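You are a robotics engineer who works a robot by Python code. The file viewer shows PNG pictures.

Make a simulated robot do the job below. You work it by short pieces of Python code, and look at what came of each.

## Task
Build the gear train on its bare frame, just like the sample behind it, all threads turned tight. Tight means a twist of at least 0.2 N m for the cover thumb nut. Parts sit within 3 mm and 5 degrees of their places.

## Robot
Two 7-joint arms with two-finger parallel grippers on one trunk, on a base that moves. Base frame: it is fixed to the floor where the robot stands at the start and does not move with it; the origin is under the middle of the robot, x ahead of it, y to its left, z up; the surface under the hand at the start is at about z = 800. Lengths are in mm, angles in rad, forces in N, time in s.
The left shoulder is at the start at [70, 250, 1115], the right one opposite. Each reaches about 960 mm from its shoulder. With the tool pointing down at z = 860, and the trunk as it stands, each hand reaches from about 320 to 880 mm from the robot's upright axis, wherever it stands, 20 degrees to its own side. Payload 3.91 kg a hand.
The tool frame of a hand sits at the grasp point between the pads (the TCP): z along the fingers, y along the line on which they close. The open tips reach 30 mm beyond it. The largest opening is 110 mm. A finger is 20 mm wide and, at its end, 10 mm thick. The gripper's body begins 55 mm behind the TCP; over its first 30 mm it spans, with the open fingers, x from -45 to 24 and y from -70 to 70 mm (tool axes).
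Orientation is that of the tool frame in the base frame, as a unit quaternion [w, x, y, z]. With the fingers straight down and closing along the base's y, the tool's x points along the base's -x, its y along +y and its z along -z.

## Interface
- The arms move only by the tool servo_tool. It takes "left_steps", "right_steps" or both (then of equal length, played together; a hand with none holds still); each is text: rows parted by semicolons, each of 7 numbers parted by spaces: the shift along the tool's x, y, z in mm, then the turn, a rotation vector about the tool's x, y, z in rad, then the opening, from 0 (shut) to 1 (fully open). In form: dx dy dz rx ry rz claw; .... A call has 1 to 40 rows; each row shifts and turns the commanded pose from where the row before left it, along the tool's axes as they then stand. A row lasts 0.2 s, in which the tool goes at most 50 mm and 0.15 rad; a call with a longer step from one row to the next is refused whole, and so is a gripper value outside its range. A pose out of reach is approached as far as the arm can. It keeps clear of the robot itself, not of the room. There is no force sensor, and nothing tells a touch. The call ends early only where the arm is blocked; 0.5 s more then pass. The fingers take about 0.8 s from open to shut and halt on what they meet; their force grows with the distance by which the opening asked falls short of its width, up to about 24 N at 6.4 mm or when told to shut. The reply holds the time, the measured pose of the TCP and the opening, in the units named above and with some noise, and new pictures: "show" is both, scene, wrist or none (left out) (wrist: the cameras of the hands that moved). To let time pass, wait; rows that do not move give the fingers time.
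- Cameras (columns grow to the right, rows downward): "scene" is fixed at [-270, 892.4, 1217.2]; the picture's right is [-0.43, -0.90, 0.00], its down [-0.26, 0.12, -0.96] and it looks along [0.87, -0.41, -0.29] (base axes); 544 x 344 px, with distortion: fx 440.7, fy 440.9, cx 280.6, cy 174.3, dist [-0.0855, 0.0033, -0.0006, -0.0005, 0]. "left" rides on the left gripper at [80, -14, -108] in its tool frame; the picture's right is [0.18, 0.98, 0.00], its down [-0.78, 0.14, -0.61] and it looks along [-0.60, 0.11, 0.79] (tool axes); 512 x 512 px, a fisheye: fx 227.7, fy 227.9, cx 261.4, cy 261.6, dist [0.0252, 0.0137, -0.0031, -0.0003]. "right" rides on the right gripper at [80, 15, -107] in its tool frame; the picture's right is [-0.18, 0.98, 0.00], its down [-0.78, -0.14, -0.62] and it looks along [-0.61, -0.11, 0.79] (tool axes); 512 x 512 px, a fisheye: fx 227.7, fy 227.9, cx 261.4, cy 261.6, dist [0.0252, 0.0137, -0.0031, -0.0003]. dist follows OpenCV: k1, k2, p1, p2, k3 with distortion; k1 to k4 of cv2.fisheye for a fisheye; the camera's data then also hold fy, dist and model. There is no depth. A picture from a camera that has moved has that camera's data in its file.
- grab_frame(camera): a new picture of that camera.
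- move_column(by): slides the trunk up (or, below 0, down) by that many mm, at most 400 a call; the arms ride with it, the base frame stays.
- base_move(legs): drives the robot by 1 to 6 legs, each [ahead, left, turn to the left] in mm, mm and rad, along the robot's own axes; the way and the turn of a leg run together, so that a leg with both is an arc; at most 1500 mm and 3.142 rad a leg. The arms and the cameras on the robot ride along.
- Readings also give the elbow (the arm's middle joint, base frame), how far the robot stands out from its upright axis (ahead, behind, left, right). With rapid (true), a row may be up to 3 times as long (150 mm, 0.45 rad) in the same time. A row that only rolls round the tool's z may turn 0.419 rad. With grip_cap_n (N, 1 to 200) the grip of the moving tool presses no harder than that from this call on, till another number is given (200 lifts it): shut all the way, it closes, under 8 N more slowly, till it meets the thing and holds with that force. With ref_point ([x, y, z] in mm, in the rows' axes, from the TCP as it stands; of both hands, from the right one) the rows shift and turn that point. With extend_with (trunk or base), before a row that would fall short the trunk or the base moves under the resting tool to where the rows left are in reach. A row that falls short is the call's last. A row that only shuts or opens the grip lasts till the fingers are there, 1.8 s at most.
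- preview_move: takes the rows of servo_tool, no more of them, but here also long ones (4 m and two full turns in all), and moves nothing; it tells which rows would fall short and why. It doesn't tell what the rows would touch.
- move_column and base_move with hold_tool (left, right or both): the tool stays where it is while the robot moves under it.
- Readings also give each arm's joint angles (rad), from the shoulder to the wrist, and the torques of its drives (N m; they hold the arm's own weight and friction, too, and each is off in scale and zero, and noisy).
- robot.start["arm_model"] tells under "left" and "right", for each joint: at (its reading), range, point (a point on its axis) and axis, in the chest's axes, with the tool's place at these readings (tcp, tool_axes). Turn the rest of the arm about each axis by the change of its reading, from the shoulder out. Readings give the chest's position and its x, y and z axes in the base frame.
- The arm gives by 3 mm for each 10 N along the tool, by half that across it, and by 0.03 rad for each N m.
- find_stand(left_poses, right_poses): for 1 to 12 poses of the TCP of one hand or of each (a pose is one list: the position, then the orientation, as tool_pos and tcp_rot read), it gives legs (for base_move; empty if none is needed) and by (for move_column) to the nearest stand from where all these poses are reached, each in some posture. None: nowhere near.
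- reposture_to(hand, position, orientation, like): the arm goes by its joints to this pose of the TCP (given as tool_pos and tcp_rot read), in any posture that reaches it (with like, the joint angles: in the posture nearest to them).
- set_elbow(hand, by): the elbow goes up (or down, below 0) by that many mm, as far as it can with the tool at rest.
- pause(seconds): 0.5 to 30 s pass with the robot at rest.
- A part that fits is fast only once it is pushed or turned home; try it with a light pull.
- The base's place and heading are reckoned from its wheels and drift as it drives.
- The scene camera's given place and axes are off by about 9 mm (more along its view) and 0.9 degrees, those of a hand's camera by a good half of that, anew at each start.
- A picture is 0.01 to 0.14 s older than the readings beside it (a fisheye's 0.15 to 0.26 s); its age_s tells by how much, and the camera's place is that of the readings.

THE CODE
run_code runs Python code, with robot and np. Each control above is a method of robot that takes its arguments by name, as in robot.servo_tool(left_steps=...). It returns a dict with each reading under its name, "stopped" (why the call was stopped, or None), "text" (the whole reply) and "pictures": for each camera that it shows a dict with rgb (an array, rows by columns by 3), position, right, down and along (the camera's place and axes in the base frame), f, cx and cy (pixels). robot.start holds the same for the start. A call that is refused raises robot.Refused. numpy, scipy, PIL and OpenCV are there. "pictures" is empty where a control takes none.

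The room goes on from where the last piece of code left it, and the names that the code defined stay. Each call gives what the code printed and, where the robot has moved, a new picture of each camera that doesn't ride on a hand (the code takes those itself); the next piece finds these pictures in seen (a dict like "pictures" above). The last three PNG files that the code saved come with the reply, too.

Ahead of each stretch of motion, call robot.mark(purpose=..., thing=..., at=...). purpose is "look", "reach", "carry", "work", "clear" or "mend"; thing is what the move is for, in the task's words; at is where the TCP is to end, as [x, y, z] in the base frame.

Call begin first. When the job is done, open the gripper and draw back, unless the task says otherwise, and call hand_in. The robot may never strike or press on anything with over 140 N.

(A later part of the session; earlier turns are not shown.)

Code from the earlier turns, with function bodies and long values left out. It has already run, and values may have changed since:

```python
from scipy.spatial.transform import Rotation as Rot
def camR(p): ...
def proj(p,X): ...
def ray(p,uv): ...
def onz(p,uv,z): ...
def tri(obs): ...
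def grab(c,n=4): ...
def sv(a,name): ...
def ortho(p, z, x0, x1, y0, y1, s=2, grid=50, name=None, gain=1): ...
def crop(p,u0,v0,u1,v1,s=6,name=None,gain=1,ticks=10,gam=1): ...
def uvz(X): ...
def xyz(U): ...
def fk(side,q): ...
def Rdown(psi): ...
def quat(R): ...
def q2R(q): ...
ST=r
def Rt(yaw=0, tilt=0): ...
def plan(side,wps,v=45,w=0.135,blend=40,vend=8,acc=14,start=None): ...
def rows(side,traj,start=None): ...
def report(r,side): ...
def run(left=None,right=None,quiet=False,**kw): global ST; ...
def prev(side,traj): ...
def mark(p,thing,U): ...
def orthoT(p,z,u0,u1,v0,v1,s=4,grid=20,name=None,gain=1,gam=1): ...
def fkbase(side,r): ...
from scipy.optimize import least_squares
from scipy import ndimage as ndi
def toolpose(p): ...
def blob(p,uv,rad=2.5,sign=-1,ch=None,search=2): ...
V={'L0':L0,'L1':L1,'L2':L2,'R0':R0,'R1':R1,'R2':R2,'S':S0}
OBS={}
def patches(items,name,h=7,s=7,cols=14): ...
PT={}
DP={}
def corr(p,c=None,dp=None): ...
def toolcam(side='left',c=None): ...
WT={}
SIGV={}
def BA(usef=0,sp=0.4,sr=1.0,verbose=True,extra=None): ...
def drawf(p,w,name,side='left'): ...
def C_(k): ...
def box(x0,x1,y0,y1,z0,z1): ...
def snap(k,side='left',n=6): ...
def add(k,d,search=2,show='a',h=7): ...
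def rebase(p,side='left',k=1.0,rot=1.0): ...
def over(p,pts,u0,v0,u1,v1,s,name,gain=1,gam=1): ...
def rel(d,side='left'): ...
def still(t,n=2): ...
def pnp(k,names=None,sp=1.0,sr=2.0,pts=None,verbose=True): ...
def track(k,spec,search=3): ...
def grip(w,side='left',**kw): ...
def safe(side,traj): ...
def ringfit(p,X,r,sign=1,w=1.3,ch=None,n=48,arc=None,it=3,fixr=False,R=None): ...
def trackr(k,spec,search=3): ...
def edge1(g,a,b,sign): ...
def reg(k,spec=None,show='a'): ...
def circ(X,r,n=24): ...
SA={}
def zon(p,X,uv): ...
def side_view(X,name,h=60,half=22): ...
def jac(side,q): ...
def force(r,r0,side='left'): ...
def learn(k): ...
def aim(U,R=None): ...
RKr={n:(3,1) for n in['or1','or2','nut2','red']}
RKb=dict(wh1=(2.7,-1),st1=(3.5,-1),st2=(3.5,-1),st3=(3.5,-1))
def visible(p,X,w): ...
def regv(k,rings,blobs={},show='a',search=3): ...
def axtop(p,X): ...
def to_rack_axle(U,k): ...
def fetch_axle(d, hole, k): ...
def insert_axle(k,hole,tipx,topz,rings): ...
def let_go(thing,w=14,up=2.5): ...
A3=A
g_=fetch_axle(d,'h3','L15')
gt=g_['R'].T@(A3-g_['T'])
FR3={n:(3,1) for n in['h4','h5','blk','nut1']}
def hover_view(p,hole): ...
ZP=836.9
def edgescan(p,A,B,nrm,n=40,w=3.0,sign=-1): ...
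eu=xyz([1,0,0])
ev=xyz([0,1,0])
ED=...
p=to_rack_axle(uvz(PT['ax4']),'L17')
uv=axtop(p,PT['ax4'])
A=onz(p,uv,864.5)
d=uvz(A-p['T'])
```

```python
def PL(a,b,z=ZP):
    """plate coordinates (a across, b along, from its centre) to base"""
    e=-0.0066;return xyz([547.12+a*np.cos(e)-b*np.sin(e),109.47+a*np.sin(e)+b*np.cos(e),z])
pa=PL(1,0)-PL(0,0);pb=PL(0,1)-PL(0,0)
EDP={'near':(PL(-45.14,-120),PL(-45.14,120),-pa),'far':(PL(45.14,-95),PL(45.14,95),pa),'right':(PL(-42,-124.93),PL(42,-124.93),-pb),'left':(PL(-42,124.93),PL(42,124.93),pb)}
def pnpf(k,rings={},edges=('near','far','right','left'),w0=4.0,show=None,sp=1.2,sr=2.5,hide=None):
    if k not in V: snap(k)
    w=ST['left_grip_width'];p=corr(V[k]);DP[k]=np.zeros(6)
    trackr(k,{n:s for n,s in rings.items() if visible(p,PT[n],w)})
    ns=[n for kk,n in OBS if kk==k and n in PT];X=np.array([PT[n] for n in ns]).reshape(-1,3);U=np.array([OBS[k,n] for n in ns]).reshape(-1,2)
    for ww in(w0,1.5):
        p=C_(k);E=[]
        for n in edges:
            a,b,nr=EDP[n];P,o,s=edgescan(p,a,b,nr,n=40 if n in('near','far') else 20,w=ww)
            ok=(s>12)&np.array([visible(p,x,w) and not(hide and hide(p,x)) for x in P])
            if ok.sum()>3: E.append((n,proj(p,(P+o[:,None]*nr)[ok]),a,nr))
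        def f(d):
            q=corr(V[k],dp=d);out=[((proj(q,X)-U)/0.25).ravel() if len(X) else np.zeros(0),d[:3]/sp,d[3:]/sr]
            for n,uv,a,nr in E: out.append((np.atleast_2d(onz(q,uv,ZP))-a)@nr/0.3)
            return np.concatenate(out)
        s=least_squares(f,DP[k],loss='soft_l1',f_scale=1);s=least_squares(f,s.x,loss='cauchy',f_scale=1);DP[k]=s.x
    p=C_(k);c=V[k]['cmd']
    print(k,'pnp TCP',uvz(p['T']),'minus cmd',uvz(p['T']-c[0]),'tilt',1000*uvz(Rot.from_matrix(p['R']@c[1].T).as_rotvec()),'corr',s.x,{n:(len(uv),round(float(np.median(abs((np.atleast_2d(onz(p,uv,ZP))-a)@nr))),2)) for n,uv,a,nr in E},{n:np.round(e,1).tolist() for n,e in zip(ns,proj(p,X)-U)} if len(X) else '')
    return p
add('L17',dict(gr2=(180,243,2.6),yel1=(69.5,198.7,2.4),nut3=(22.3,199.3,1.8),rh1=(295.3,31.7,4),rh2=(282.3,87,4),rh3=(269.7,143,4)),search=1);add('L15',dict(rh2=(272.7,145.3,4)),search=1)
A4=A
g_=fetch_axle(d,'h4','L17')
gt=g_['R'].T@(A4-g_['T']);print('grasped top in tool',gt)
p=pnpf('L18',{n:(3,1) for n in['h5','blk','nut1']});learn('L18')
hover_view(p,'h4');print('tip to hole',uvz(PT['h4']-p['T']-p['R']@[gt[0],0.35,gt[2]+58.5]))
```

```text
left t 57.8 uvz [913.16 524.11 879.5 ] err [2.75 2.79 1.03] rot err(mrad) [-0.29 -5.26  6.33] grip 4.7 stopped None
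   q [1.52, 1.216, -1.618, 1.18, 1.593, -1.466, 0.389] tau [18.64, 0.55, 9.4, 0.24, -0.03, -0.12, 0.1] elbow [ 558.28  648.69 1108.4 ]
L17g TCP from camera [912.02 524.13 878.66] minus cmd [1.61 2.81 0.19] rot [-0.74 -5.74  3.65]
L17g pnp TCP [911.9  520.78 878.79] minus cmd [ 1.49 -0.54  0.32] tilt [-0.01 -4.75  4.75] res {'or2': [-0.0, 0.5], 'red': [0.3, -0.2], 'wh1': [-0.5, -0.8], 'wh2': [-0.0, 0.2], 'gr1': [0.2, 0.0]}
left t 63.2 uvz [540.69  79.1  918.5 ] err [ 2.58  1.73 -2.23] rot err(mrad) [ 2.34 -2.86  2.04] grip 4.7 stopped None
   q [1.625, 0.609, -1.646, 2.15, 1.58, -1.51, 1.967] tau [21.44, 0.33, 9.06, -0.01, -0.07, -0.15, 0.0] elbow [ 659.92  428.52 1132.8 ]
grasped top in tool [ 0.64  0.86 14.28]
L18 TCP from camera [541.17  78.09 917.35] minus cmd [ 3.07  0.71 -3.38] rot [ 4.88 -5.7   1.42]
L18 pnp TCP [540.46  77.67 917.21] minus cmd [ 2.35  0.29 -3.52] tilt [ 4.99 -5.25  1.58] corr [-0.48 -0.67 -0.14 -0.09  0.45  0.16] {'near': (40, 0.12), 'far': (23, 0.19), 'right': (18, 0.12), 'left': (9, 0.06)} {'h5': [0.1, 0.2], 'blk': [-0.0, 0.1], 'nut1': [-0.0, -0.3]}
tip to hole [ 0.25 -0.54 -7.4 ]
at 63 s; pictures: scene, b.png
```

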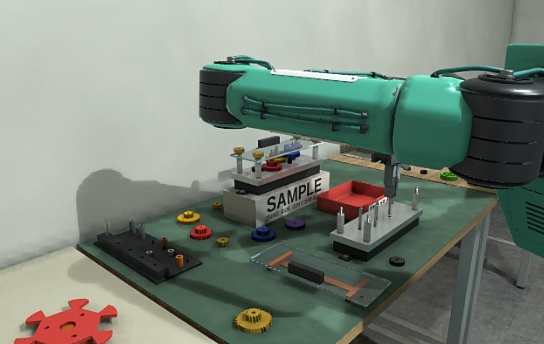

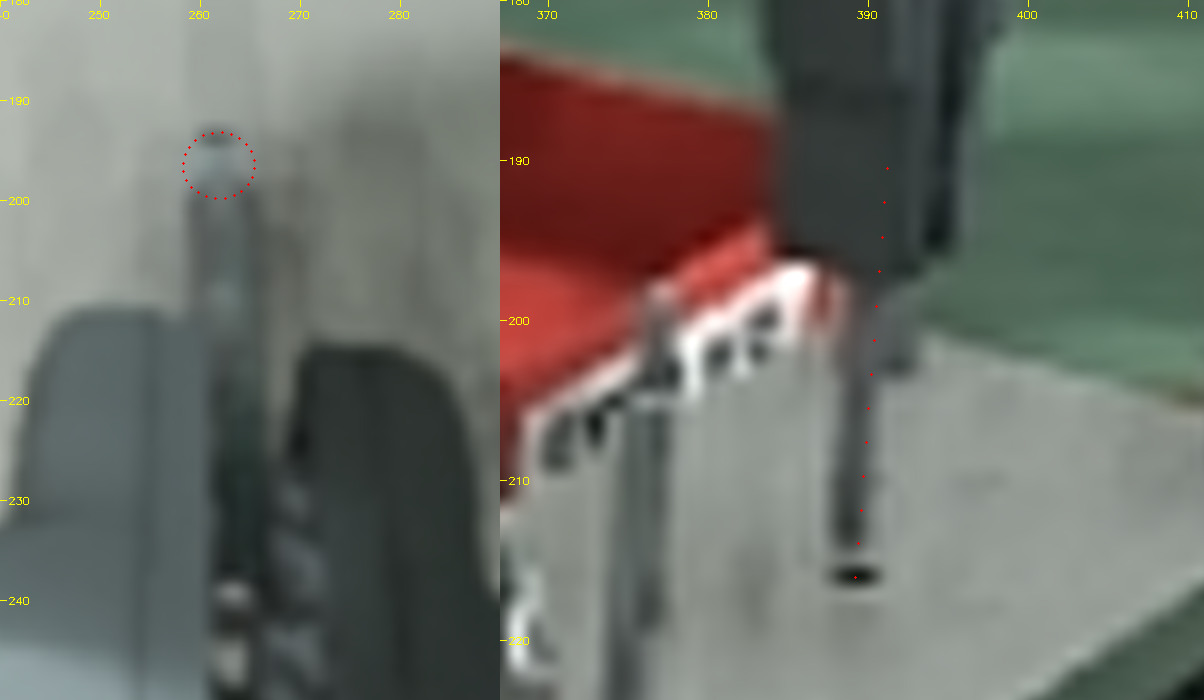

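```python
def insert_axle(k,hole,tipx,topz,rings):
    p=C_(k);tip=p['T']+p['R']@np.array([tipx,0.35,topz+58.5]);d=uvz(PT[hole]-tip);print('tip to hole',d)
    dz=(PT[hole][2]+45.5+topz)-p['T'][2]
    mark('work','axle into its hole',uvz(p['T'])+[d[0],d[1],dz])
    r0=ST
    r=run(left=still(plan('left',[(rel([d[0],d[1],min(d[2]+5,-1)]),None,None,4),(rel([d[0],d[1],d[2]-4]),None,None,3.5),(rel([d[0],d[1],dz-2]),None,None,6)],vend=3,blend=1.5)))
    q=pnpf(k+'i',rings);print('force',force(r,r0),'axle top centre above plate',q['T'][2]-topz-PT[hole][2])
    hover_view(q,hole)
insert_axle('L18','h4',-0.2,14.0,{n:(3,1) for n in['h5','blk','nut1']})
```

```text
tip to hole [-0.59 -0.54 -7.68]
left t 64.9 uvz [541.35  79.35 898.7 ] err [3.84 2.51 0.65] rot err(mrad) [ 2.34 -2.86  2.04] grip 4.7 stopped None
   q [1.592, 0.606, -1.667, 2.147, 1.536, -1.491, 1.969] tau [16.95, -0.53, 5.03, -0.49, -0.24, -0.22, 0.0] elbow [ 661.98  429.89 1119.7 ]
L18i TCP from camera [540.25  77.28 898.54] minus cmd [2.74 0.44 0.48] rot [ 1.67 -6.09  1.12]
L18i pnp TCP [539.35  77.54 898.88] minus cmd [1.83 0.7  0.83] tilt [ 0.83 -7.08  1.81] corr [-0.93 -0.14  0.34 -0.35 -1.25  0.7 ] {'near': (40, 0.1), 'far': (23, 0.15), 'right': (18, 0.15), 'left': (8, 0.1)} {'h5': [0.1, 0.1], 'blk': [-0.0, 0.0], 'nut1': [0.0, -0.3]}
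force [  0.78  -0.34 -12.27] axle top centre above plate 47.84241372296685
at 65 s; pictures: scene, b.png
```

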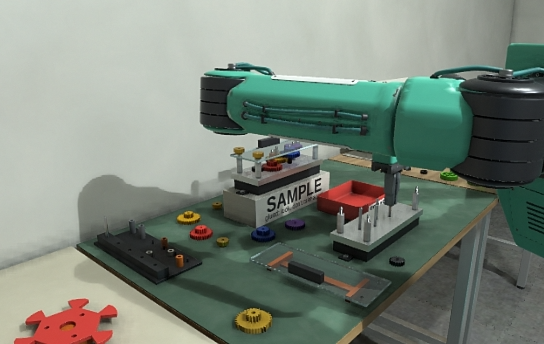

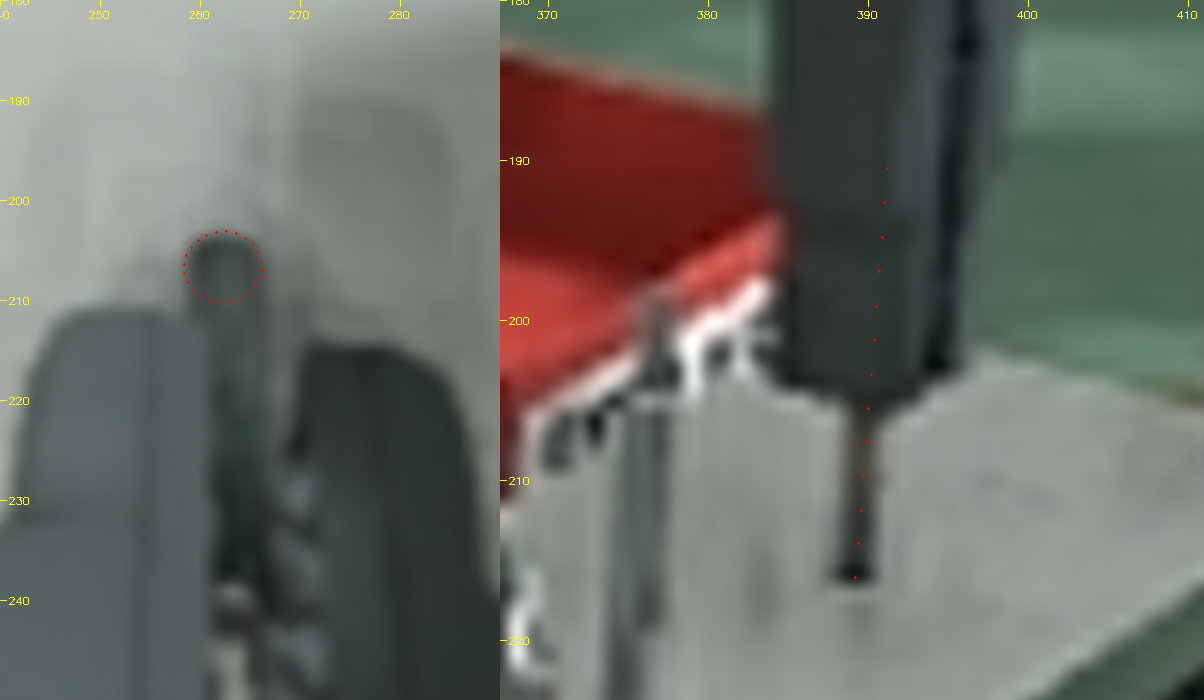

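```python
def refine(names,sp=1.5,sr=2.5):
    names=[n for n in names if sum(1 for o in OBS if o[1]==n)>=2]
    views=sorted({k for k,n in OBS if n in names and k in V and k[0]=='L' and k not in('L0',)})
    for n in names:
        if n not in PT: PT[n]=tri([(C_(k) if k!='S' else corr(V[k]),OBS[k,m]) for k,m in OBS if m==n])[0]
    byv={k:[n for kk,n in OBS if kk==k and n in PT] for k in views+['S','R1']};nv=len(views)
    def f(x):
        P=dict(PT);P.update({n:x[6*nv+3*i:6*nv+3*i+3] for i,n in enumerate(names)});out=[]
        for i,k in enumerate(views+['S','R1']):
            q=corr(V[k],dp=x[6*i:6*i+6]) if i<nv else C_(k);ns=byv[k]
            out.append(((proj(q,np.array([P[n] for n in ns]))-np.array([OBS[k,n] for n in ns]))/np.array([WT.get((k,n),0.25) for n in ns])[:,None]).ravel())
            if i<nv: out.append(x[6*i:6*i+6]/np.r_[[sp]*3,[sr]*3]/SIGV.get(k,1))
        return np.concatenate(out)
    s=least_squares(f,np.r_[np.concatenate([DP.get(k,np.zeros(6)) for k in views]),np.concatenate([PT[n] for n in names])],loss='soft_l1',f_scale=2,x_scale='jac')
    for i,k in enumerate(views): DP[k]=s.x[6*i:6*i+6]
    for i,n in enumerate(names): PT[n]=s.x[6*nv+3*i:6*nv+3*i+3];print(n,uvz(PT[n]),end='; ')
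    print('cost',s.cost)
refine(['or1','or2','wh1','wh2','gr1','gr2','rh1','rh2','red','yel1','nut2','nut3','st1','st2','st3'])
RKr.update(yel1=(3,1),rh1=(3,1),rh2=(3,1));RKb.update(gr2=(2.7,-1))
let_go('fourth axle')
PT['ax5']=xyz([956.6,521.8,864.5])
p=to_rack_axle(uvz(PT['ax5']),'L19')
uv=axtop(p,PT['ax5']);A=onz(p,uv,864.5);d=uvz(A-p['T']);print(uv,uvz(A),d)
over(p,[A]+[PT[n] for n in PT if n[:2]!='ax'],0,0,400,320,3.3,'b',1.1);
```

```text
or1 [765.27 478.38 822.8 ]; or2 [853.21 451.1  822.73]; wh1 [815.32 462.64 812.01]; wh2 [841.23 495.52 811.97]; gr1 [925.83 457.17 834.12]; gr2 [965.61 456.8  834.17]; rh1 [778.17 524.19 819.11]; rh2 [823.09 523.29 819.08]; red [850.09 356.79 816.83]; yel1 [938.55 321.68 818.16]; nut2 [775.74 360.71 811.32]; nut3 [946.04 224.48 811.34]; st1 [690.71 722.72 816.34]; st2 [731.58 690.82 815.94]; st3 [739.37 742.44 816.05]; cost 54.8112098381562
left t 70.3 uvz [959.73 524.53 905.  ] err [ 4.09  2.57 -0.92] rot err(mrad) [  0.18 -10.18   1.36] grip 21.6 stopped None
   q [1.557, 1.086, -1.604, 0.929, 1.597, -1.52, 0.267] tau [21.64, 0.59, 8.08, -0.43, -0.15, -0.21, 0.1] elbow [ 592.52  606.16 1111.3 ]
L19 TCP from camera [959.13 523.13 904.69] minus cmd [ 3.49  1.17 -1.23] rot [ 1.6  -8.34  1.78]
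L19 pnp TCP [959.68 522.82 903.63] minus cmd [ 4.04  0.86 -2.3 ] tilt [ 0.23 -8.51  2.5 ] res {'or2': [-0.2, 0.6], 'yel1': [-0.5, -0.6], 'rh2': [0.3, 0.0], 'wh1': [-0.4, 0.3], 'wh2': [-0.1, -0.2], 'gr1': [0.2, -0.3], 'gr2': [0.6, 0.2]}
[259.99 214.93] [956.62 520.29 864.5 ] [ -3.05  -2.53 -39.13]
at 70 s; pictures: scene, a.png, b.png
```

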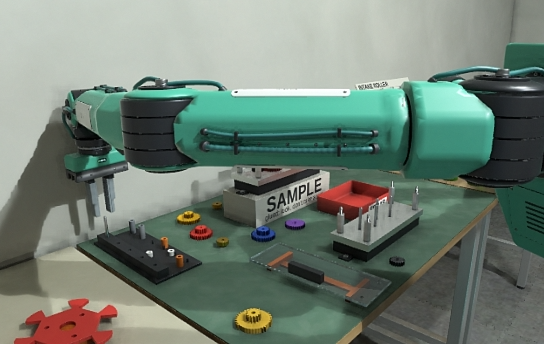

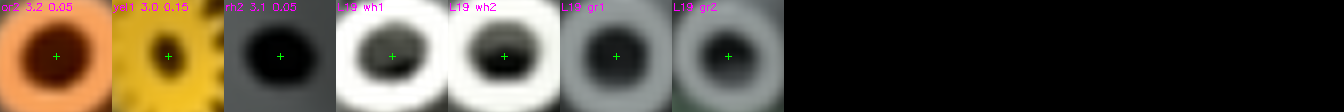

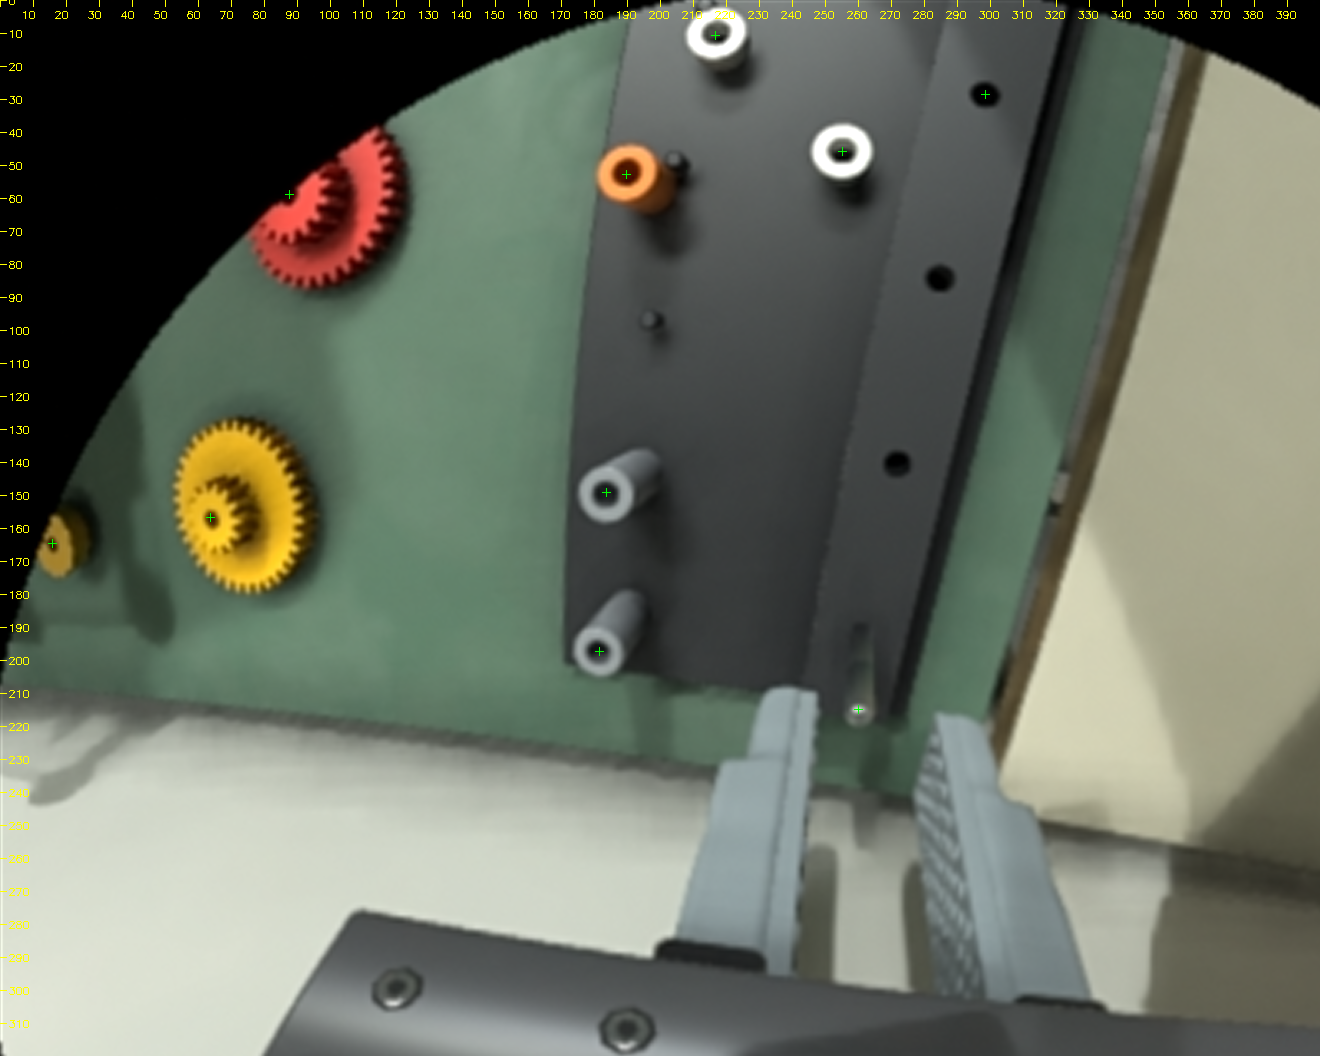

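```python
A5=A
g_=fetch_axle(d,'h5','L19')
gt=g_['R'].T@(A5-g_['T']);print('grasped top in tool',gt)
p=pnpf('L20',{n:(3,1) for n in['blk','nut1']});learn('L20')
hover_view(p,'h5');print('tip to hole',uvz(PT['h5']-p['T']-p['R']@[gt[0],0.35,gt[2]+58.5]))
```

```text
left t 72.1 uvz [955.78 522.38 880.6 ] err [3.2  2.94 0.8 ] rot err(mrad) [ 1.47 -4.31  3.29] grip 4.6 stopped None
   q [1.553, 1.093, -1.667, 0.951, 1.634, -1.468, 0.279] tau [21.4, 0.39, 8.1, -0.25, -0.06, -0.21, 0.07] elbow [ 590.67  606.68 1108.7 ]
L19g TCP from camera [954.25 520.85 879.75] minus cmd [ 1.66  1.42 -0.05] rot [ 0.76 -6.67  1.13]
L19g pnp TCP [954.28 519.81 880.03] minus cmd [1.69 0.37 0.23] tilt [-2.01 -5.33  3.01] res {'or2': [-0.3, 0.9], 'yel1': [-0.7, -1.3], 'rh2': [0.1, -0.0], 'wh2': [-0.3, -0.3], 'gr1': [0.3, -0.2], 'gr2': [1.5, 0.3]}
left t 77.4 uvz [556.64  46.12 918.7 ] err [ 3.7   1.85 -2.63] rot err(mrad) [ 2.53 -4.75  1.22] grip 4.6 stopped None
   q [1.637, 0.536, -1.655, 2.047, 1.592, -1.499, 1.932] tau [21.92, 0.13, 9.45, -0.28, -0.18, -0.05, 0.03] elbow [ 662.43  401.22 1134.3 ]
grasped top in tool [-2.31  0.64 15.53]
L20 TCP from camera [554.97  44.91 918.44] minus cmd [ 2.03  0.65 -2.88] rot [ 1.23 -6.27  1.29]
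L20 pnp TCP [554.05  43.74 918.56] minus cmd [ 1.11 -0.52 -2.76] tilt [ 2.03 -6.91 -0.8 ] corr [-0.35 -1.44  0.12  1.   -0.25 -2.08] {'near': (40, 0.12), 'far': (25, 0.14), 'right': (20, 0.17), 'left': (8, 0.1)} {'blk': [-0.0, -0.1], 'nut1': [-0.0, -0.0]}
tip to hole [-1.26  0.61 -7.46]
at 77 s; pictures: scene, b.png
```

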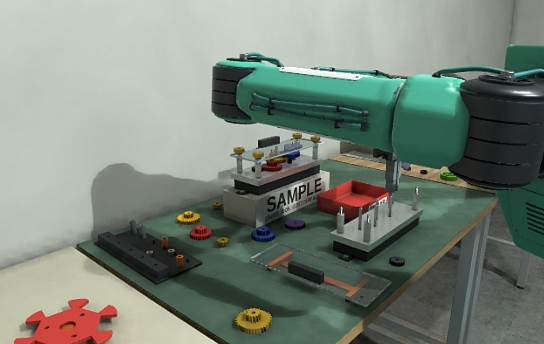

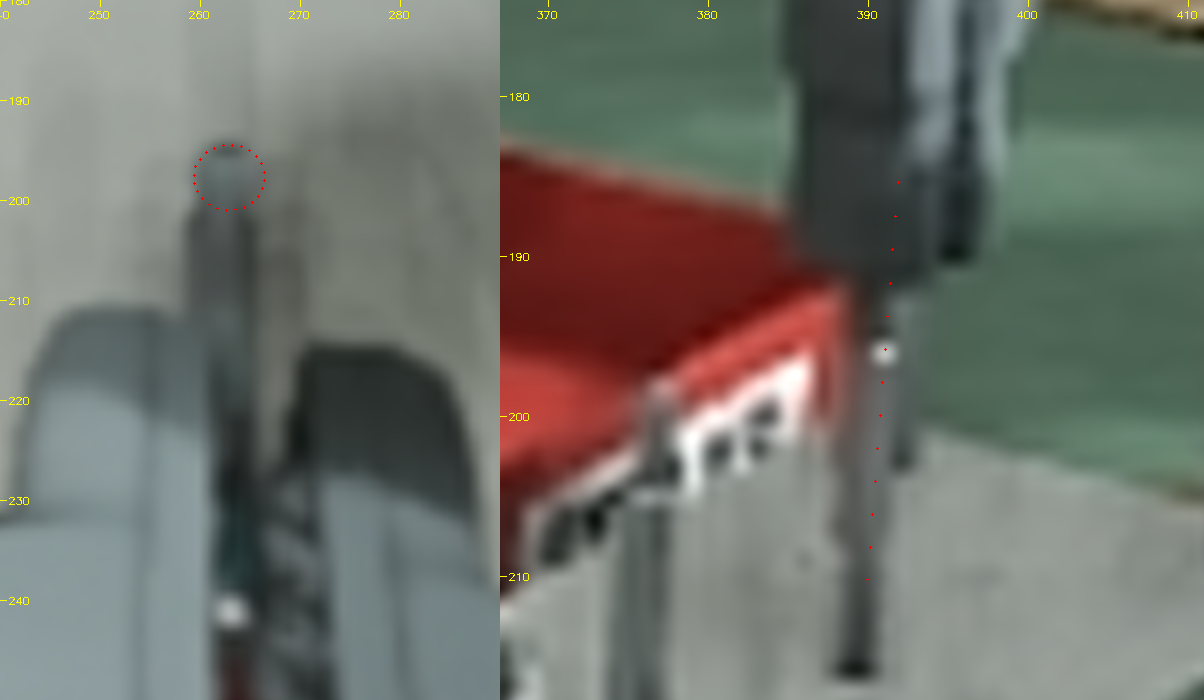

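```python
insert_axle('L20','h5',-2.5,15.3,{n:(3,1) for n in['blk','nut1']})
```

```text
tip to hole [-1.44  0.61 -7.69]
left t 79.1 uvz [554.51  46.98 902.  ] err [3.01 2.11 3.36] rot err(mrad) [  1.25 -10.61   1.24] grip 5.2 stopped None
   q [1.627, 0.534, -1.686, 2.051, 1.566, -1.471, 1.937] tau [15.7, 0.18, 4.1, -0.22, -0.34, 0.16, 0.05] elbow [ 665.52  399.81 1129.7 ]
L20i TCP from camera [552.73  46.09 900.74] minus cmd [1.23 1.21 2.1 ] rot [ 1.75 -9.86  0.28]
L20i pnp TCP [552.72  46.12 904.  ] minus cmd [1.22 1.25 5.37] tilt [  0.46 -15.54  -0.63] corr [-0.02  0.03  3.27  1.18 -5.71 -0.92] {'near': (40, 0.11), 'far': (25, 0.16), 'right': (19, 0.12), 'left': (7, 0.08)} {'blk': [-0.0, -0.0], 'nut1': [-0.0, -0.2]}
force [  0.38  -1.18 -15.85] axle top centre above plate 51.630722804429865
at 79 s; pictures: scene, b.png
```

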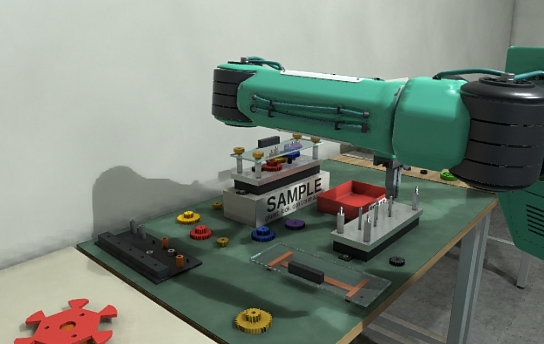

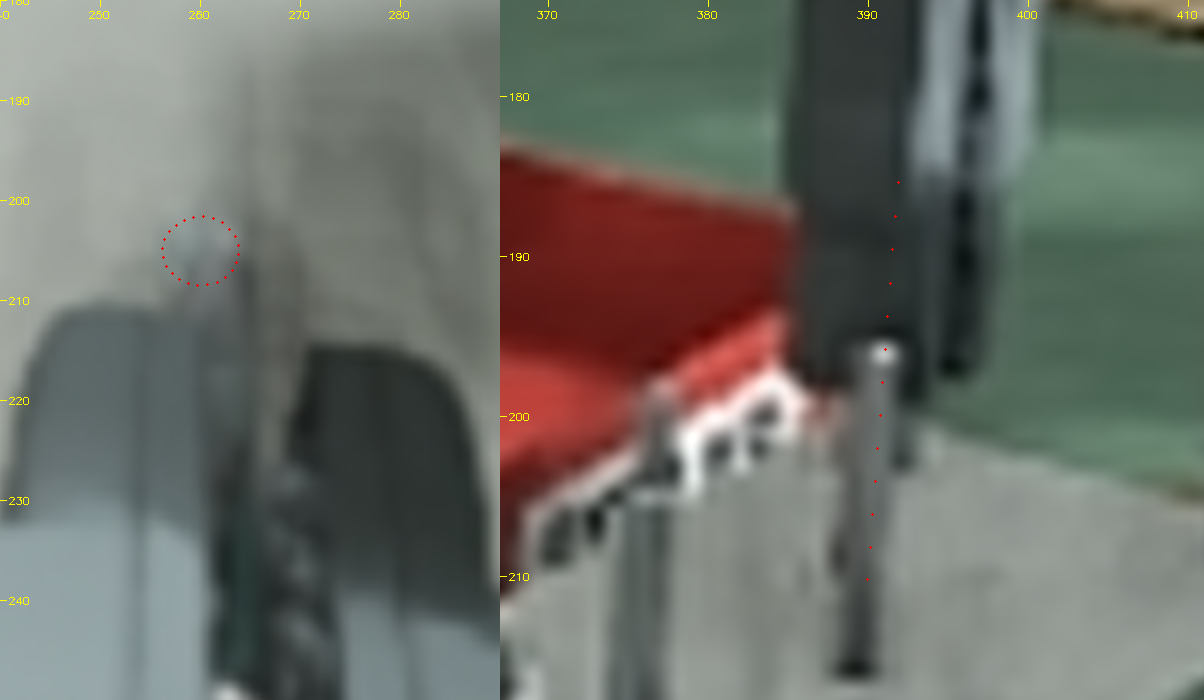

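```python
mark('mend','fifth axle, lift off the rim',rel([0,0,13]))
r=run(left=still(plan('left',[(rel([0,0,13]),None,None)],v=8)))
p=pnpf('L21',{n:(3,1) for n in['blk','nut1']})
q=snap('R21','right')
A=over(p,[circ(PT['h5'],3)],240,180,290,265,10,None);B=over(q,[circ(PT['h5'],3)],395,150,465,235,10,None);sv(np.hstack([A,B]),'b')
side_view(PT['h5'],'c');
```

```text
left t 80.0 uvz [554.84  47.71 908.4 ] err [ 3.35  2.84 -3.24] rot err(mrad) [-0.28 -8.23  1.24] grip 4.9 stopped None
   q [1.637, 0.538, -1.674, 2.053, 1.583, -1.482, 1.936] tau [21.86, -0.06, 9.5, -0.37, -0.07, -0.09, 0.01] elbow [ 663.97  403.16 1136.9 ]
L21 TCP from camera [554.06  46.09 909.06] minus cmd [ 2.57  1.22 -2.58] rot [ 1.37 -7.72  0.11]
L21 pnp TCP [553.34  45.8  908.27] minus cmd [ 1.85  0.93 -3.37] tilt [ 1.93 -8.44 -0.32] corr [-0.54 -0.56 -0.79  0.81 -0.42 -0.43] {'near': (40, 0.1), 'far': (25, 0.16), 'right': (19, 0.14), 'left': (8, 0.04)} {'blk': [-0.0, 0.1], 'nut1': [-0.0, -0.0]}
R21 TCP from camera [ 601.22 -128.61  937.74] minus cmd [1.22 1.39 2.74] rot [3.24 1.55 5.54]
at 80 s; pictures: scene, b.png, c.png
```

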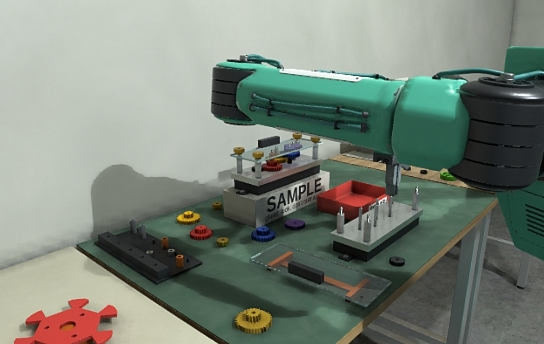

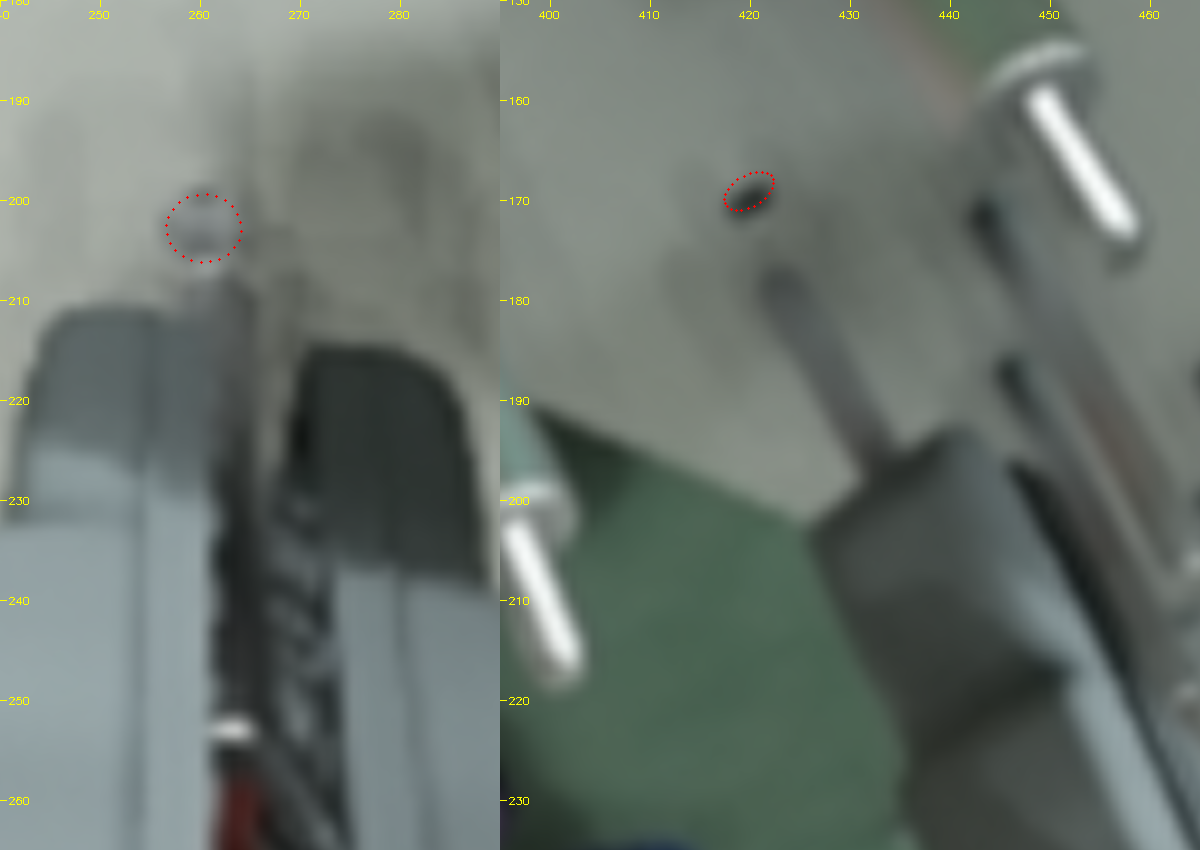

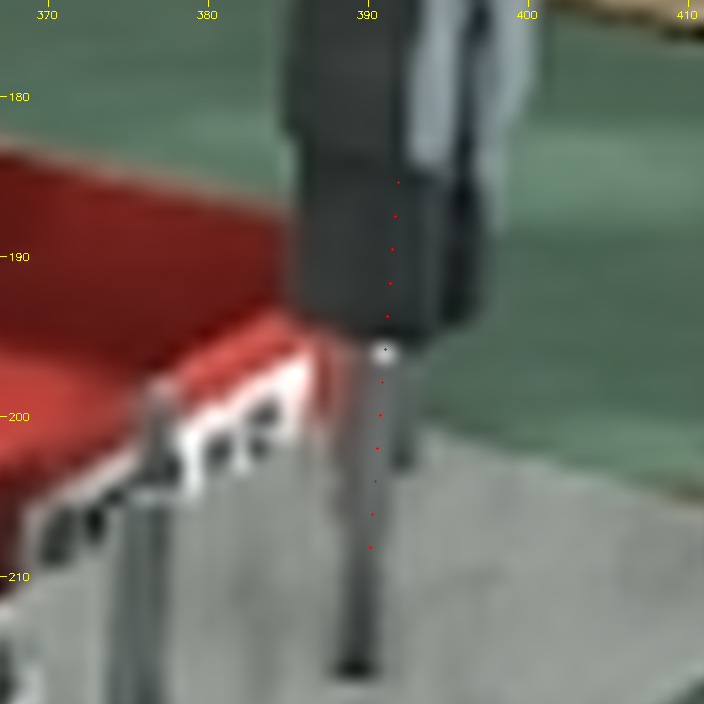

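```python
add('R21',dict(nut1=(321.5,115.5,3.5),h5=(420,170,2.5)),search=2);q=pnp('R21')
p=C_('L21')
X,e=tri([(p,(261.5,210.3)),(q,(423.6,178.6))]);print(uvz(X),e,'tool',p['R'].T@(X-p['T']),'hole',uvz(PT['h5']))
# axle axis at the fingertips, from the right view, in the pads' mid plane
def onplane(p,uv,X0,n): r=ray(p,uv)[0];return p['position']+r*((X0-p['position'])@n)/(r@n)
for uv in[(423.6,178.6),(428,186.7),(432.6,195)]:
    Y=onplane(q,uv,p['T']+0.2*p['R'][:,1],p['R'][:,1]);print(p['R'].T@(Y-p['T']))
A=crop(p,250,192,275,225,28,ticks=5,gain=1.6);B=crop(q,413,165,438,198,28,ticks=5,gain=1.6);sv(np.hstack([A,B]),'b')
```

```text
R21 pnp TCP [ 600.71 -128.86  936.84] minus cmd [0.71 1.14 1.84] tilt [2.71 1.7  5.5 ] res {'nut1': [0.0, -0.0], 'h5': [-0.1, -0.0]}
[556.99  45.75 847.14] [array([-0.  ,  0.02]), array([ 0.01, -0.01])] tool [-3.44  0.11 61.14] hole [555.23  44.52 837.07]
[-3.49  0.2  61.19]
[-3.59  0.2  50.33]
[-3.41  0.2  39.54]
at 80 s; pictures: b.png
```

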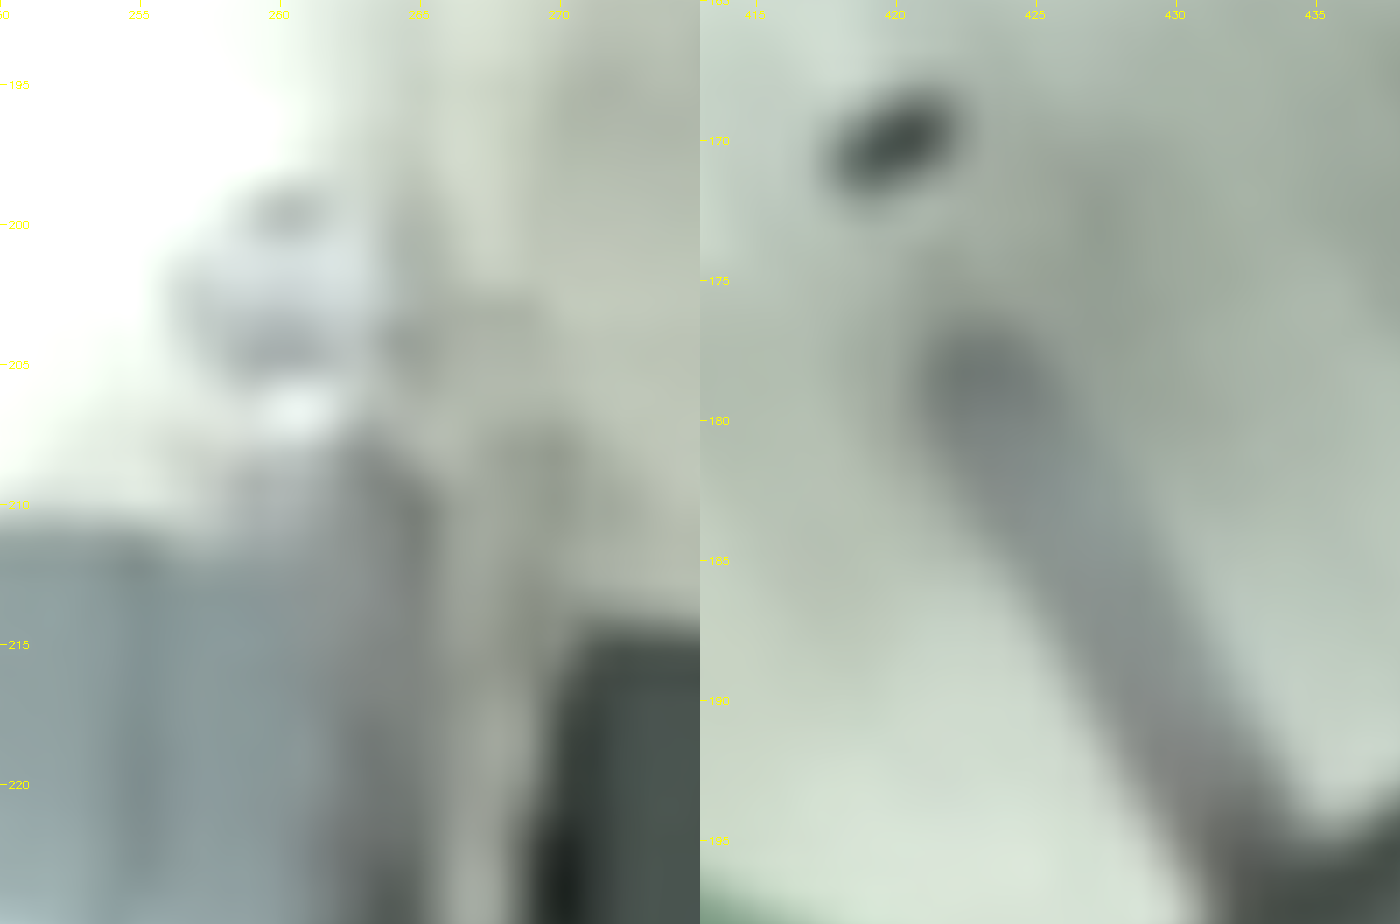

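```python
TIP=np.array([-3.45,0.11,61.1])
mark('mend','fifth axle over its hole',rel([-1.7,-1.2,-5]))
r=run(left=still(plan('left',[(rel([-1.7,-1.2,-5]),None,None)],v=5,vend=3)))
p=pnpf('L22',{n:(3,1) for n in['blk','nut1']});print('tip to hole',uvz(PT['h5']-p['T']-p['R']@TIP))
snap('R22','right');add('R22',dict(nut1=(321.5,115.5,3.5),h5=(420,170,2.2)),search=1);q=pnp('R22')
ln=np.linspace(PT['h5'],PT['h5']+[0,0,30],11)
A=over(p,[circ(PT['h5'],3)],250,192,275,225,28,None,1.6);B=over(q,[ln],413,165,438,198,28,None,1.6);sv(np.hstack([A,B]),'b')
```

```text
left t 80.9 uvz [552.55  46.77 902.5 ] err [ 2.75  3.1  -4.14] rot err(mrad) [ 4.06 -7.13  1.23] grip 4.9 stopped None
   q [1.627, 0.534, -1.681, 2.054, 1.569, -1.475, 1.943] tau [22.98, 0.03, 9.87, -0.03, -0.09, -0.12, 0.07] elbow [ 662.84  400.92 1128.5 ]
L22 TCP from camera [551.8   45.11 902.61] minus cmd [ 2.    1.44 -4.03] rot [ 1.38 -7.1   0.03]
L22 pnp TCP [551.76  45.17 902.16] minus cmd [ 1.97  1.5  -4.47] tilt [ 3.12 -8.16 -0.21] corr [-0.06  0.05 -0.45  2.02 -0.25 -0.24] {'near': (40, 0.13), 'far': (25, 0.15), 'right': (19, 0.1), 'left': (8, 0.07)} {'blk': [0.1, -0.0], 'nut1': [-0.0, -0.3]}
tip to hole [-0.16 -0.68 -4.  ]
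R22 TCP from camera [ 601.23 -128.5   937.5 ] minus cmd [1.23 1.5  2.5 ] rot [3.33 1.92 5.66]
R22 pnp TCP [ 601.32 -127.88  934.79] minus cmd [ 1.32  2.12 -0.21] tilt [1.05 1.08 7.51] res {'nut1': [0.1, 0.4], 'h5': [-0.0, -0.7]}
at 81 s; pictures: scene, b.png
```

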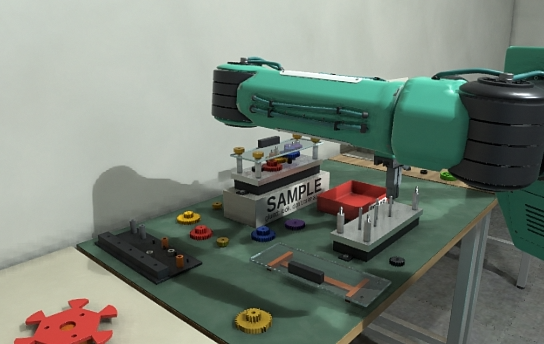

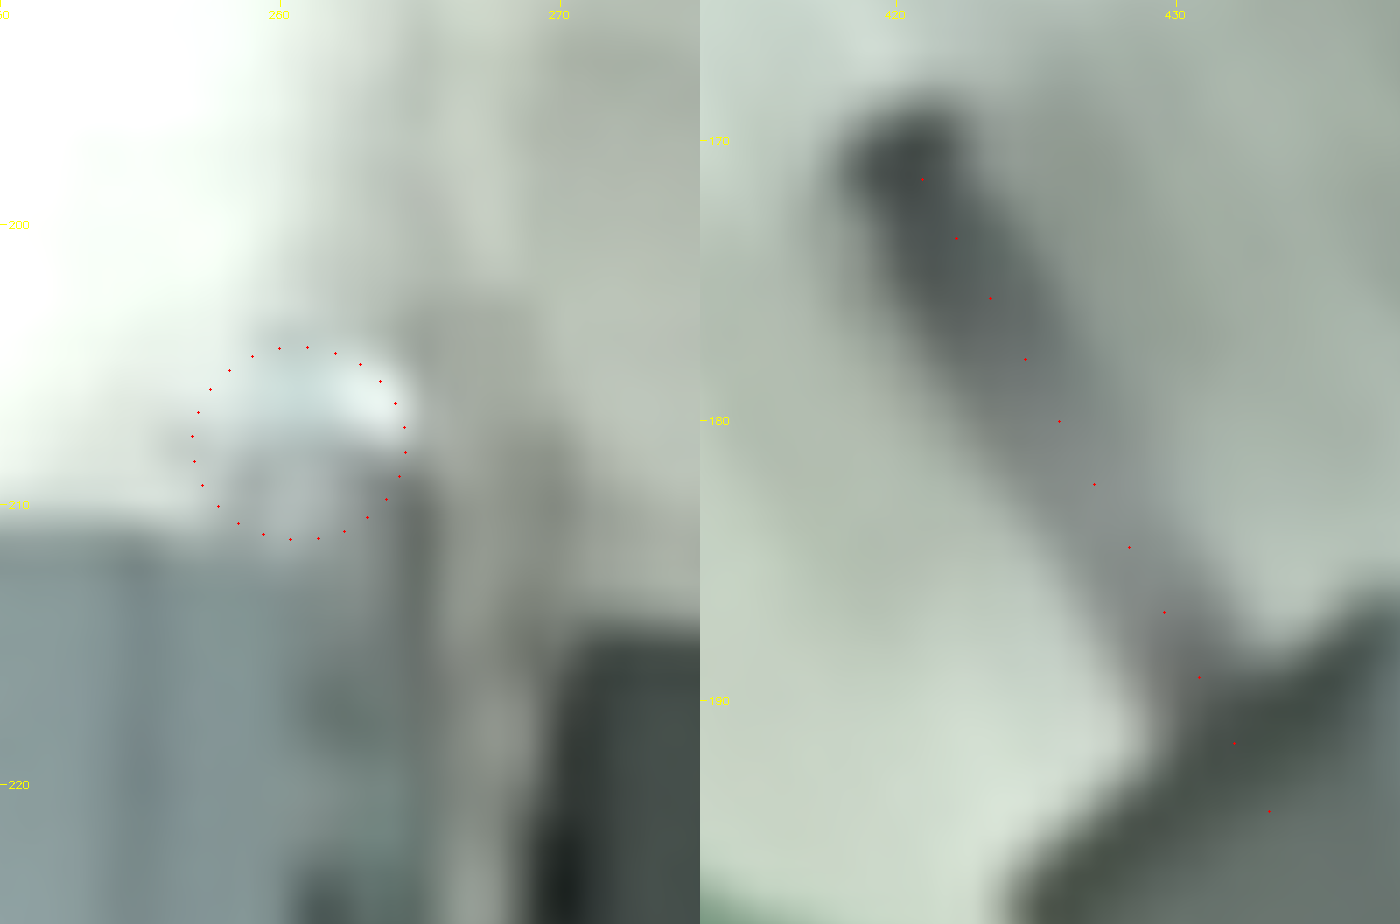

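```python
r0=ST
mark('work','fifth axle into its hole',rel([-0.2,-0.8,-17]))
r=run(left=still(plan('left',[(rel([-0.2,-0.8,0]),None,None,2),(rel([-0.2,-0.8,-7]),None,None,3),(rel([-0.2,-0.8,-18]),None,None,6)],vend=3,blend=0.3)))
p=pnpf('L23',{n:(3,1) for n in['blk','nut1']});print('force',force(r,r0),'top centre above plate',p['T'][2]-2.6-837)
q=snap('R23','right')
A=over(p,[circ(PT['h5'],3)],240,180,290,265,10,None);B=over(q,[ln],395,150,465,235,10,None);sv(np.hstack([A,B]),'b')
```

```text
left t 82.4 uvz [552.31  44.8  887.  ] err [ 2.71  1.93 -1.64] rot err(mrad) [  1.25 -10.61   1.24] grip 4.9 stopped None
   q [1.6, 0.529, -1.695, 2.047, 1.536, -1.459, 1.944] tau [20.54, -0.78, 7.7, -0.54, -0.17, -0.15, -0.01] elbow [ 665.69  398.74 1119.9 ]
L23 TCP from camera [550.45  43.99 887.09] minus cmd [ 0.86  1.12 -1.55] rot [ 2.45 -7.91 -0.12]
L23 pnp TCP [551.18  44.05 886.91] minus cmd [ 1.58  1.18 -1.73] tilt [ 1.54 -9.49 -0.13] corr [ 0.64  0.35 -0.18 -0.17 -1.82 -0.02] {'near': (40, 0.1), 'far': (22, 0.17), 'right': (18, 0.15), 'left': (9, 0.12)} {'blk': [0.1, -0.0], 'nut1': [-0.0, -0.1]}
force [ 0.49 -0.4  -6.42] top centre above plate 47.30803141500269
R23 TCP from camera [ 601.9  -129.04  936.41] minus cmd [1.9  0.96 1.41] rot [0.96 0.91 4.24]
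at 82 s; pictures: scene, b.png
```

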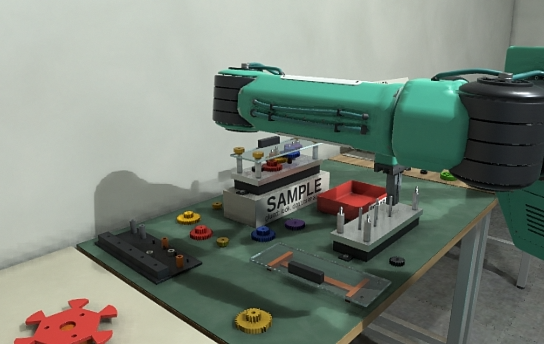

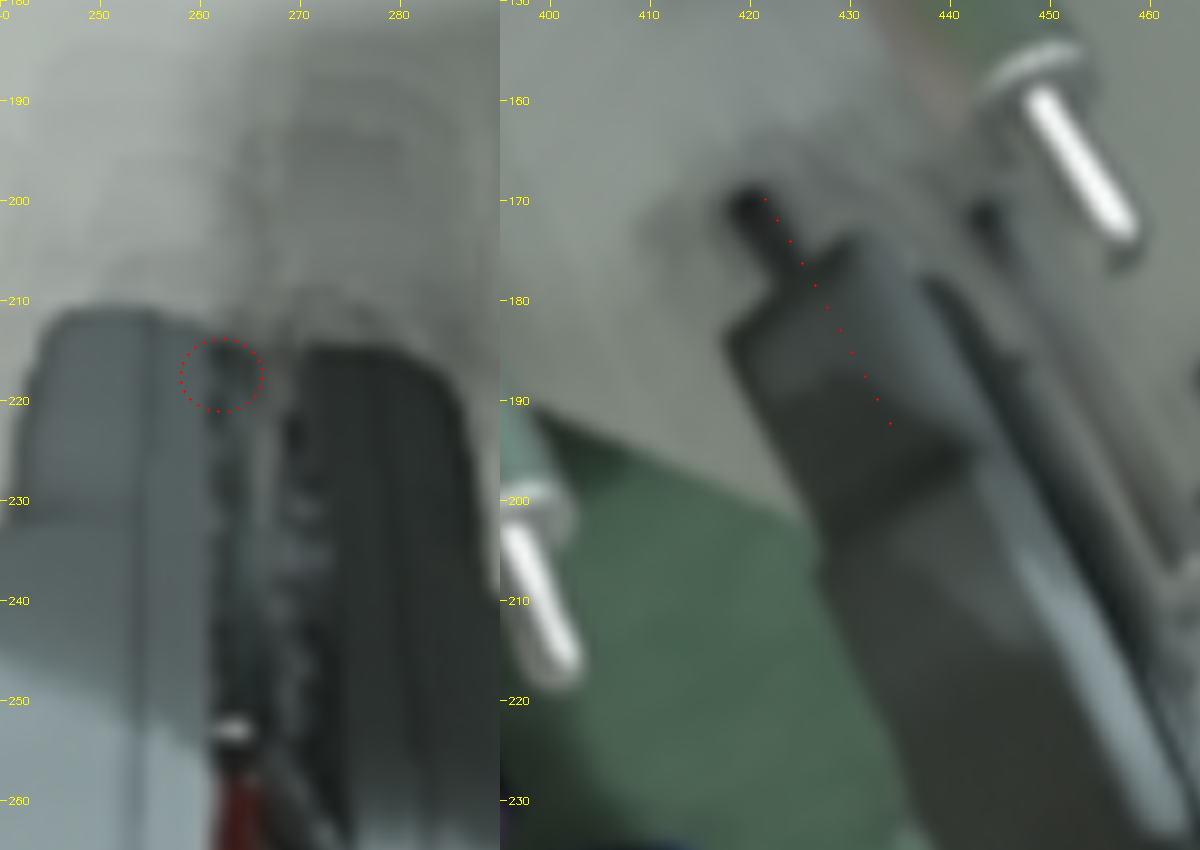

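```python
def teeth(p,X,r,Ns=range(10,42),arc=None,ch=None,mask=None,R=None):
    """angular spectrum on a level ring; returns best N list and phase function"""
    g=p['rgb'].mean(2) if ch is None else p['rgb']@np.array(ch,float)
    a=np.linspace(0,2*np.pi,720,endpoint=False);D=xyz(np.c_[np.cos(a),np.sin(a),0*a])
    pr=np.mean([ndi.map_coordinates(g,proj(p,X+(r+dr)*D)[:,::-1].T,order=3,mode='nearest') for dr in(-0.4,0,0.4)],0)
    pr=pr-ndi.gaussian_filter1d(pr,720*4.7/(2*np.pi*r)/1.5,mode='wrap')
    m=np.ones(720) if arc is None else (((np.degrees(a)-arc[0])%360)<(arc[1]-arc[0])).astype(float)
    if mask is not None: m=m*np.array([mask(x) for x in X+r*D])
    return {N:2*(pr*m*np.exp(1j*N*a)).sum()/m.sum() for N in Ns}
def best(s): return [(N,round(abs(s[N]),1),round(float(np.degrees(np.angle(s[N]))/N),1)) for N in sorted(s,key=lambda N:-abs(s[N]))[:2]]
def scan(nm,p,X,rs,ch=None):
    o=[(abs(max(teeth(p,X,r,ch=ch).values(),key=abs)),r) for r in rs];r=max(o)[1];print(nm,'r',r,best(teeth(p,X,r,ch=ch)))
scan('blk',C_('L16'),PT['blk'],np.arange(11,17,0.5));scan('blk',C_('L9'),PT['blk'],np.arange(11,17,0.5))
dn=np.array([0,0,-11])
for k in('L17','L15'):
    scan('red pinion',C_(k),PT['red'],np.arange(9,15,0.5),[1,0,0]);scan('red wheel',C_(k),PT['red']+dn,np.arange(21,28,0.5),[1,0,0])
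for k in('L17','L19'):
    scan('yel pinion',C_(k),PT['yel1'],np.arange(8,14,0.5),[1,0,0]);scan('yel wheel',C_(k),PT['yel1']+dn,np.arange(24,31,0.5),[1,0,0])
scan('blu pinion',C_('L3'),PT['blu'],np.arange(11,17,0.5),[0,0,1]);scan('blu wheel',C_('L3'),PT['blu']+dn,np.arange(23,30,0.5),[0,0,1])
scan('pur',C_('L2'),PT['pur'],np.arange(20,26,0.5),[1,0,1])
cL2=C_('L2')
for n,a,z,rs,ch in[('s blk','a1',10,(11,17),None),('s red','a2',10,(21,28),[1,-1,0]),('s redp','a2',21,(10,15),[1,0,0]),('s yel','a3',21,(24,31),[1,0,-1]),('s yelp','a3',32,(8,14),[1,0,0]),('s blu','a4',32,(23,30),[-1,0,1]),('s blup','a4',43,(11,17),[0,0,1]),('s pur','a5',43,(20,26),[0,-1,1])]:
    scan(n,cL2,np.r_[SA[a][:2],907.8+z],np.arange(*rs,0.5),ch)
print([round(float(np.linalg.norm(PT['h%d'%i]-PT['h%d'%(i+1)])),2) for i in range(1,5)])
c=rel([0,0,0]);h=aim((460.3,195.7,852),Rt(10))
tl=plan('left',[(c+[0,0,55],None,None),((470,190,940),h[1],42),(h[0],None,None,30)],blend=25)
prev('left',tl)
```

```text
blk r 13.5 [(19, np.float64(8.3), -1.1), (18, np.float64(7.2), 2.9)]
blk r 13.0 [(18, np.float64(14.9), 2.8), (17, np.float64(8.7), 5.7)]
red pinion r 11.5 [(15, np.float64(24.8), 1.6), (16, np.float64(23.0), 7.0)]
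red wheel r 23.5 [(31, np.float64(23.4), 4.2), (32, np.float64(22.4), -4.1)]
red pinion r 12.0 [(16, np.float64(22.7), 7.0), (17, np.float64(11.1), -7.9)]
red wheel r 24.0 [(32, np.float64(22.0), -4.3), (33, np.float64(11.8), -0.5)]
yel pinion r 10.0 [(14, np.float64(18.5), 8.0), (13, np.float64(11.5), 0.8)]
yel wheel r 26.5 [(36, np.float64(25.6), 1.0), (35, np.float64(8.1), -2.7)]
yel pinion r 11.0 [(15, np.float64(19.5), 10.7), (14, np.float64(18.3), 6.4)]
yel wheel r 27.0 [(36, np.float64(24.0), 0.7), (37, np.float64(22.4), 1.8)]
blu pinion r 13.5 [(18, np.float64(13.2), 8.5), (17, np.float64(5.5), 4.0)]
blu wheel r 25.5 [(34, np.float64(9.8), 4.0), (33, np.float64(7.4), 1.1)]
pur r 22.0 [(30, np.float64(15.7), 3.0), (31, np.float64(11.0), 2.5)]
s blk r 12.5 [(16, np.float64(13.0), 0.8), (17, np.float64(10.3), 10.1)]
s red r 22.5 [(31, np.float64(2.0), 5.2), (30, np.float64(1.7), -0.2)]
s redp r 11.0 [(15, np.float64(8.3), 10.6), (17, np.float64(5.0), 1.2)]
s yel r 24.0 [(10, np.float64(2.3), 15.9), (13, np.float64(2.1), 0.2)]
s yelp r 9.5 [(13, np.float64(12.4), -0.6), (12, np.float64(5.8), 13.5)]
s blu r 26.5 [(36, np.float64(1.9), -1.7), (35, np.float64(1.6), -3.6)]
s blup r 14.5 [(21, np.float64(11.0), -0.4), (20, np.float64(8.1), -3.7)]
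s pur r 20.0 [(26, np.float64(1.3), -5.9), (25, np.float64(1.0), -2.0)]
[37.89, 39.4, 36.3, 36.36]
10 rows: left hand would fall short: row 7 (row 7: joint 4 at its end (1 is at the shoulder); short by 6.0 mm and 0.0 rad; the last pose is in reach with the trunk moved by 50.0 mm; with extend_with the robot looks for a place from which the rows are in reach)
at 82 s; pictures: scene
```

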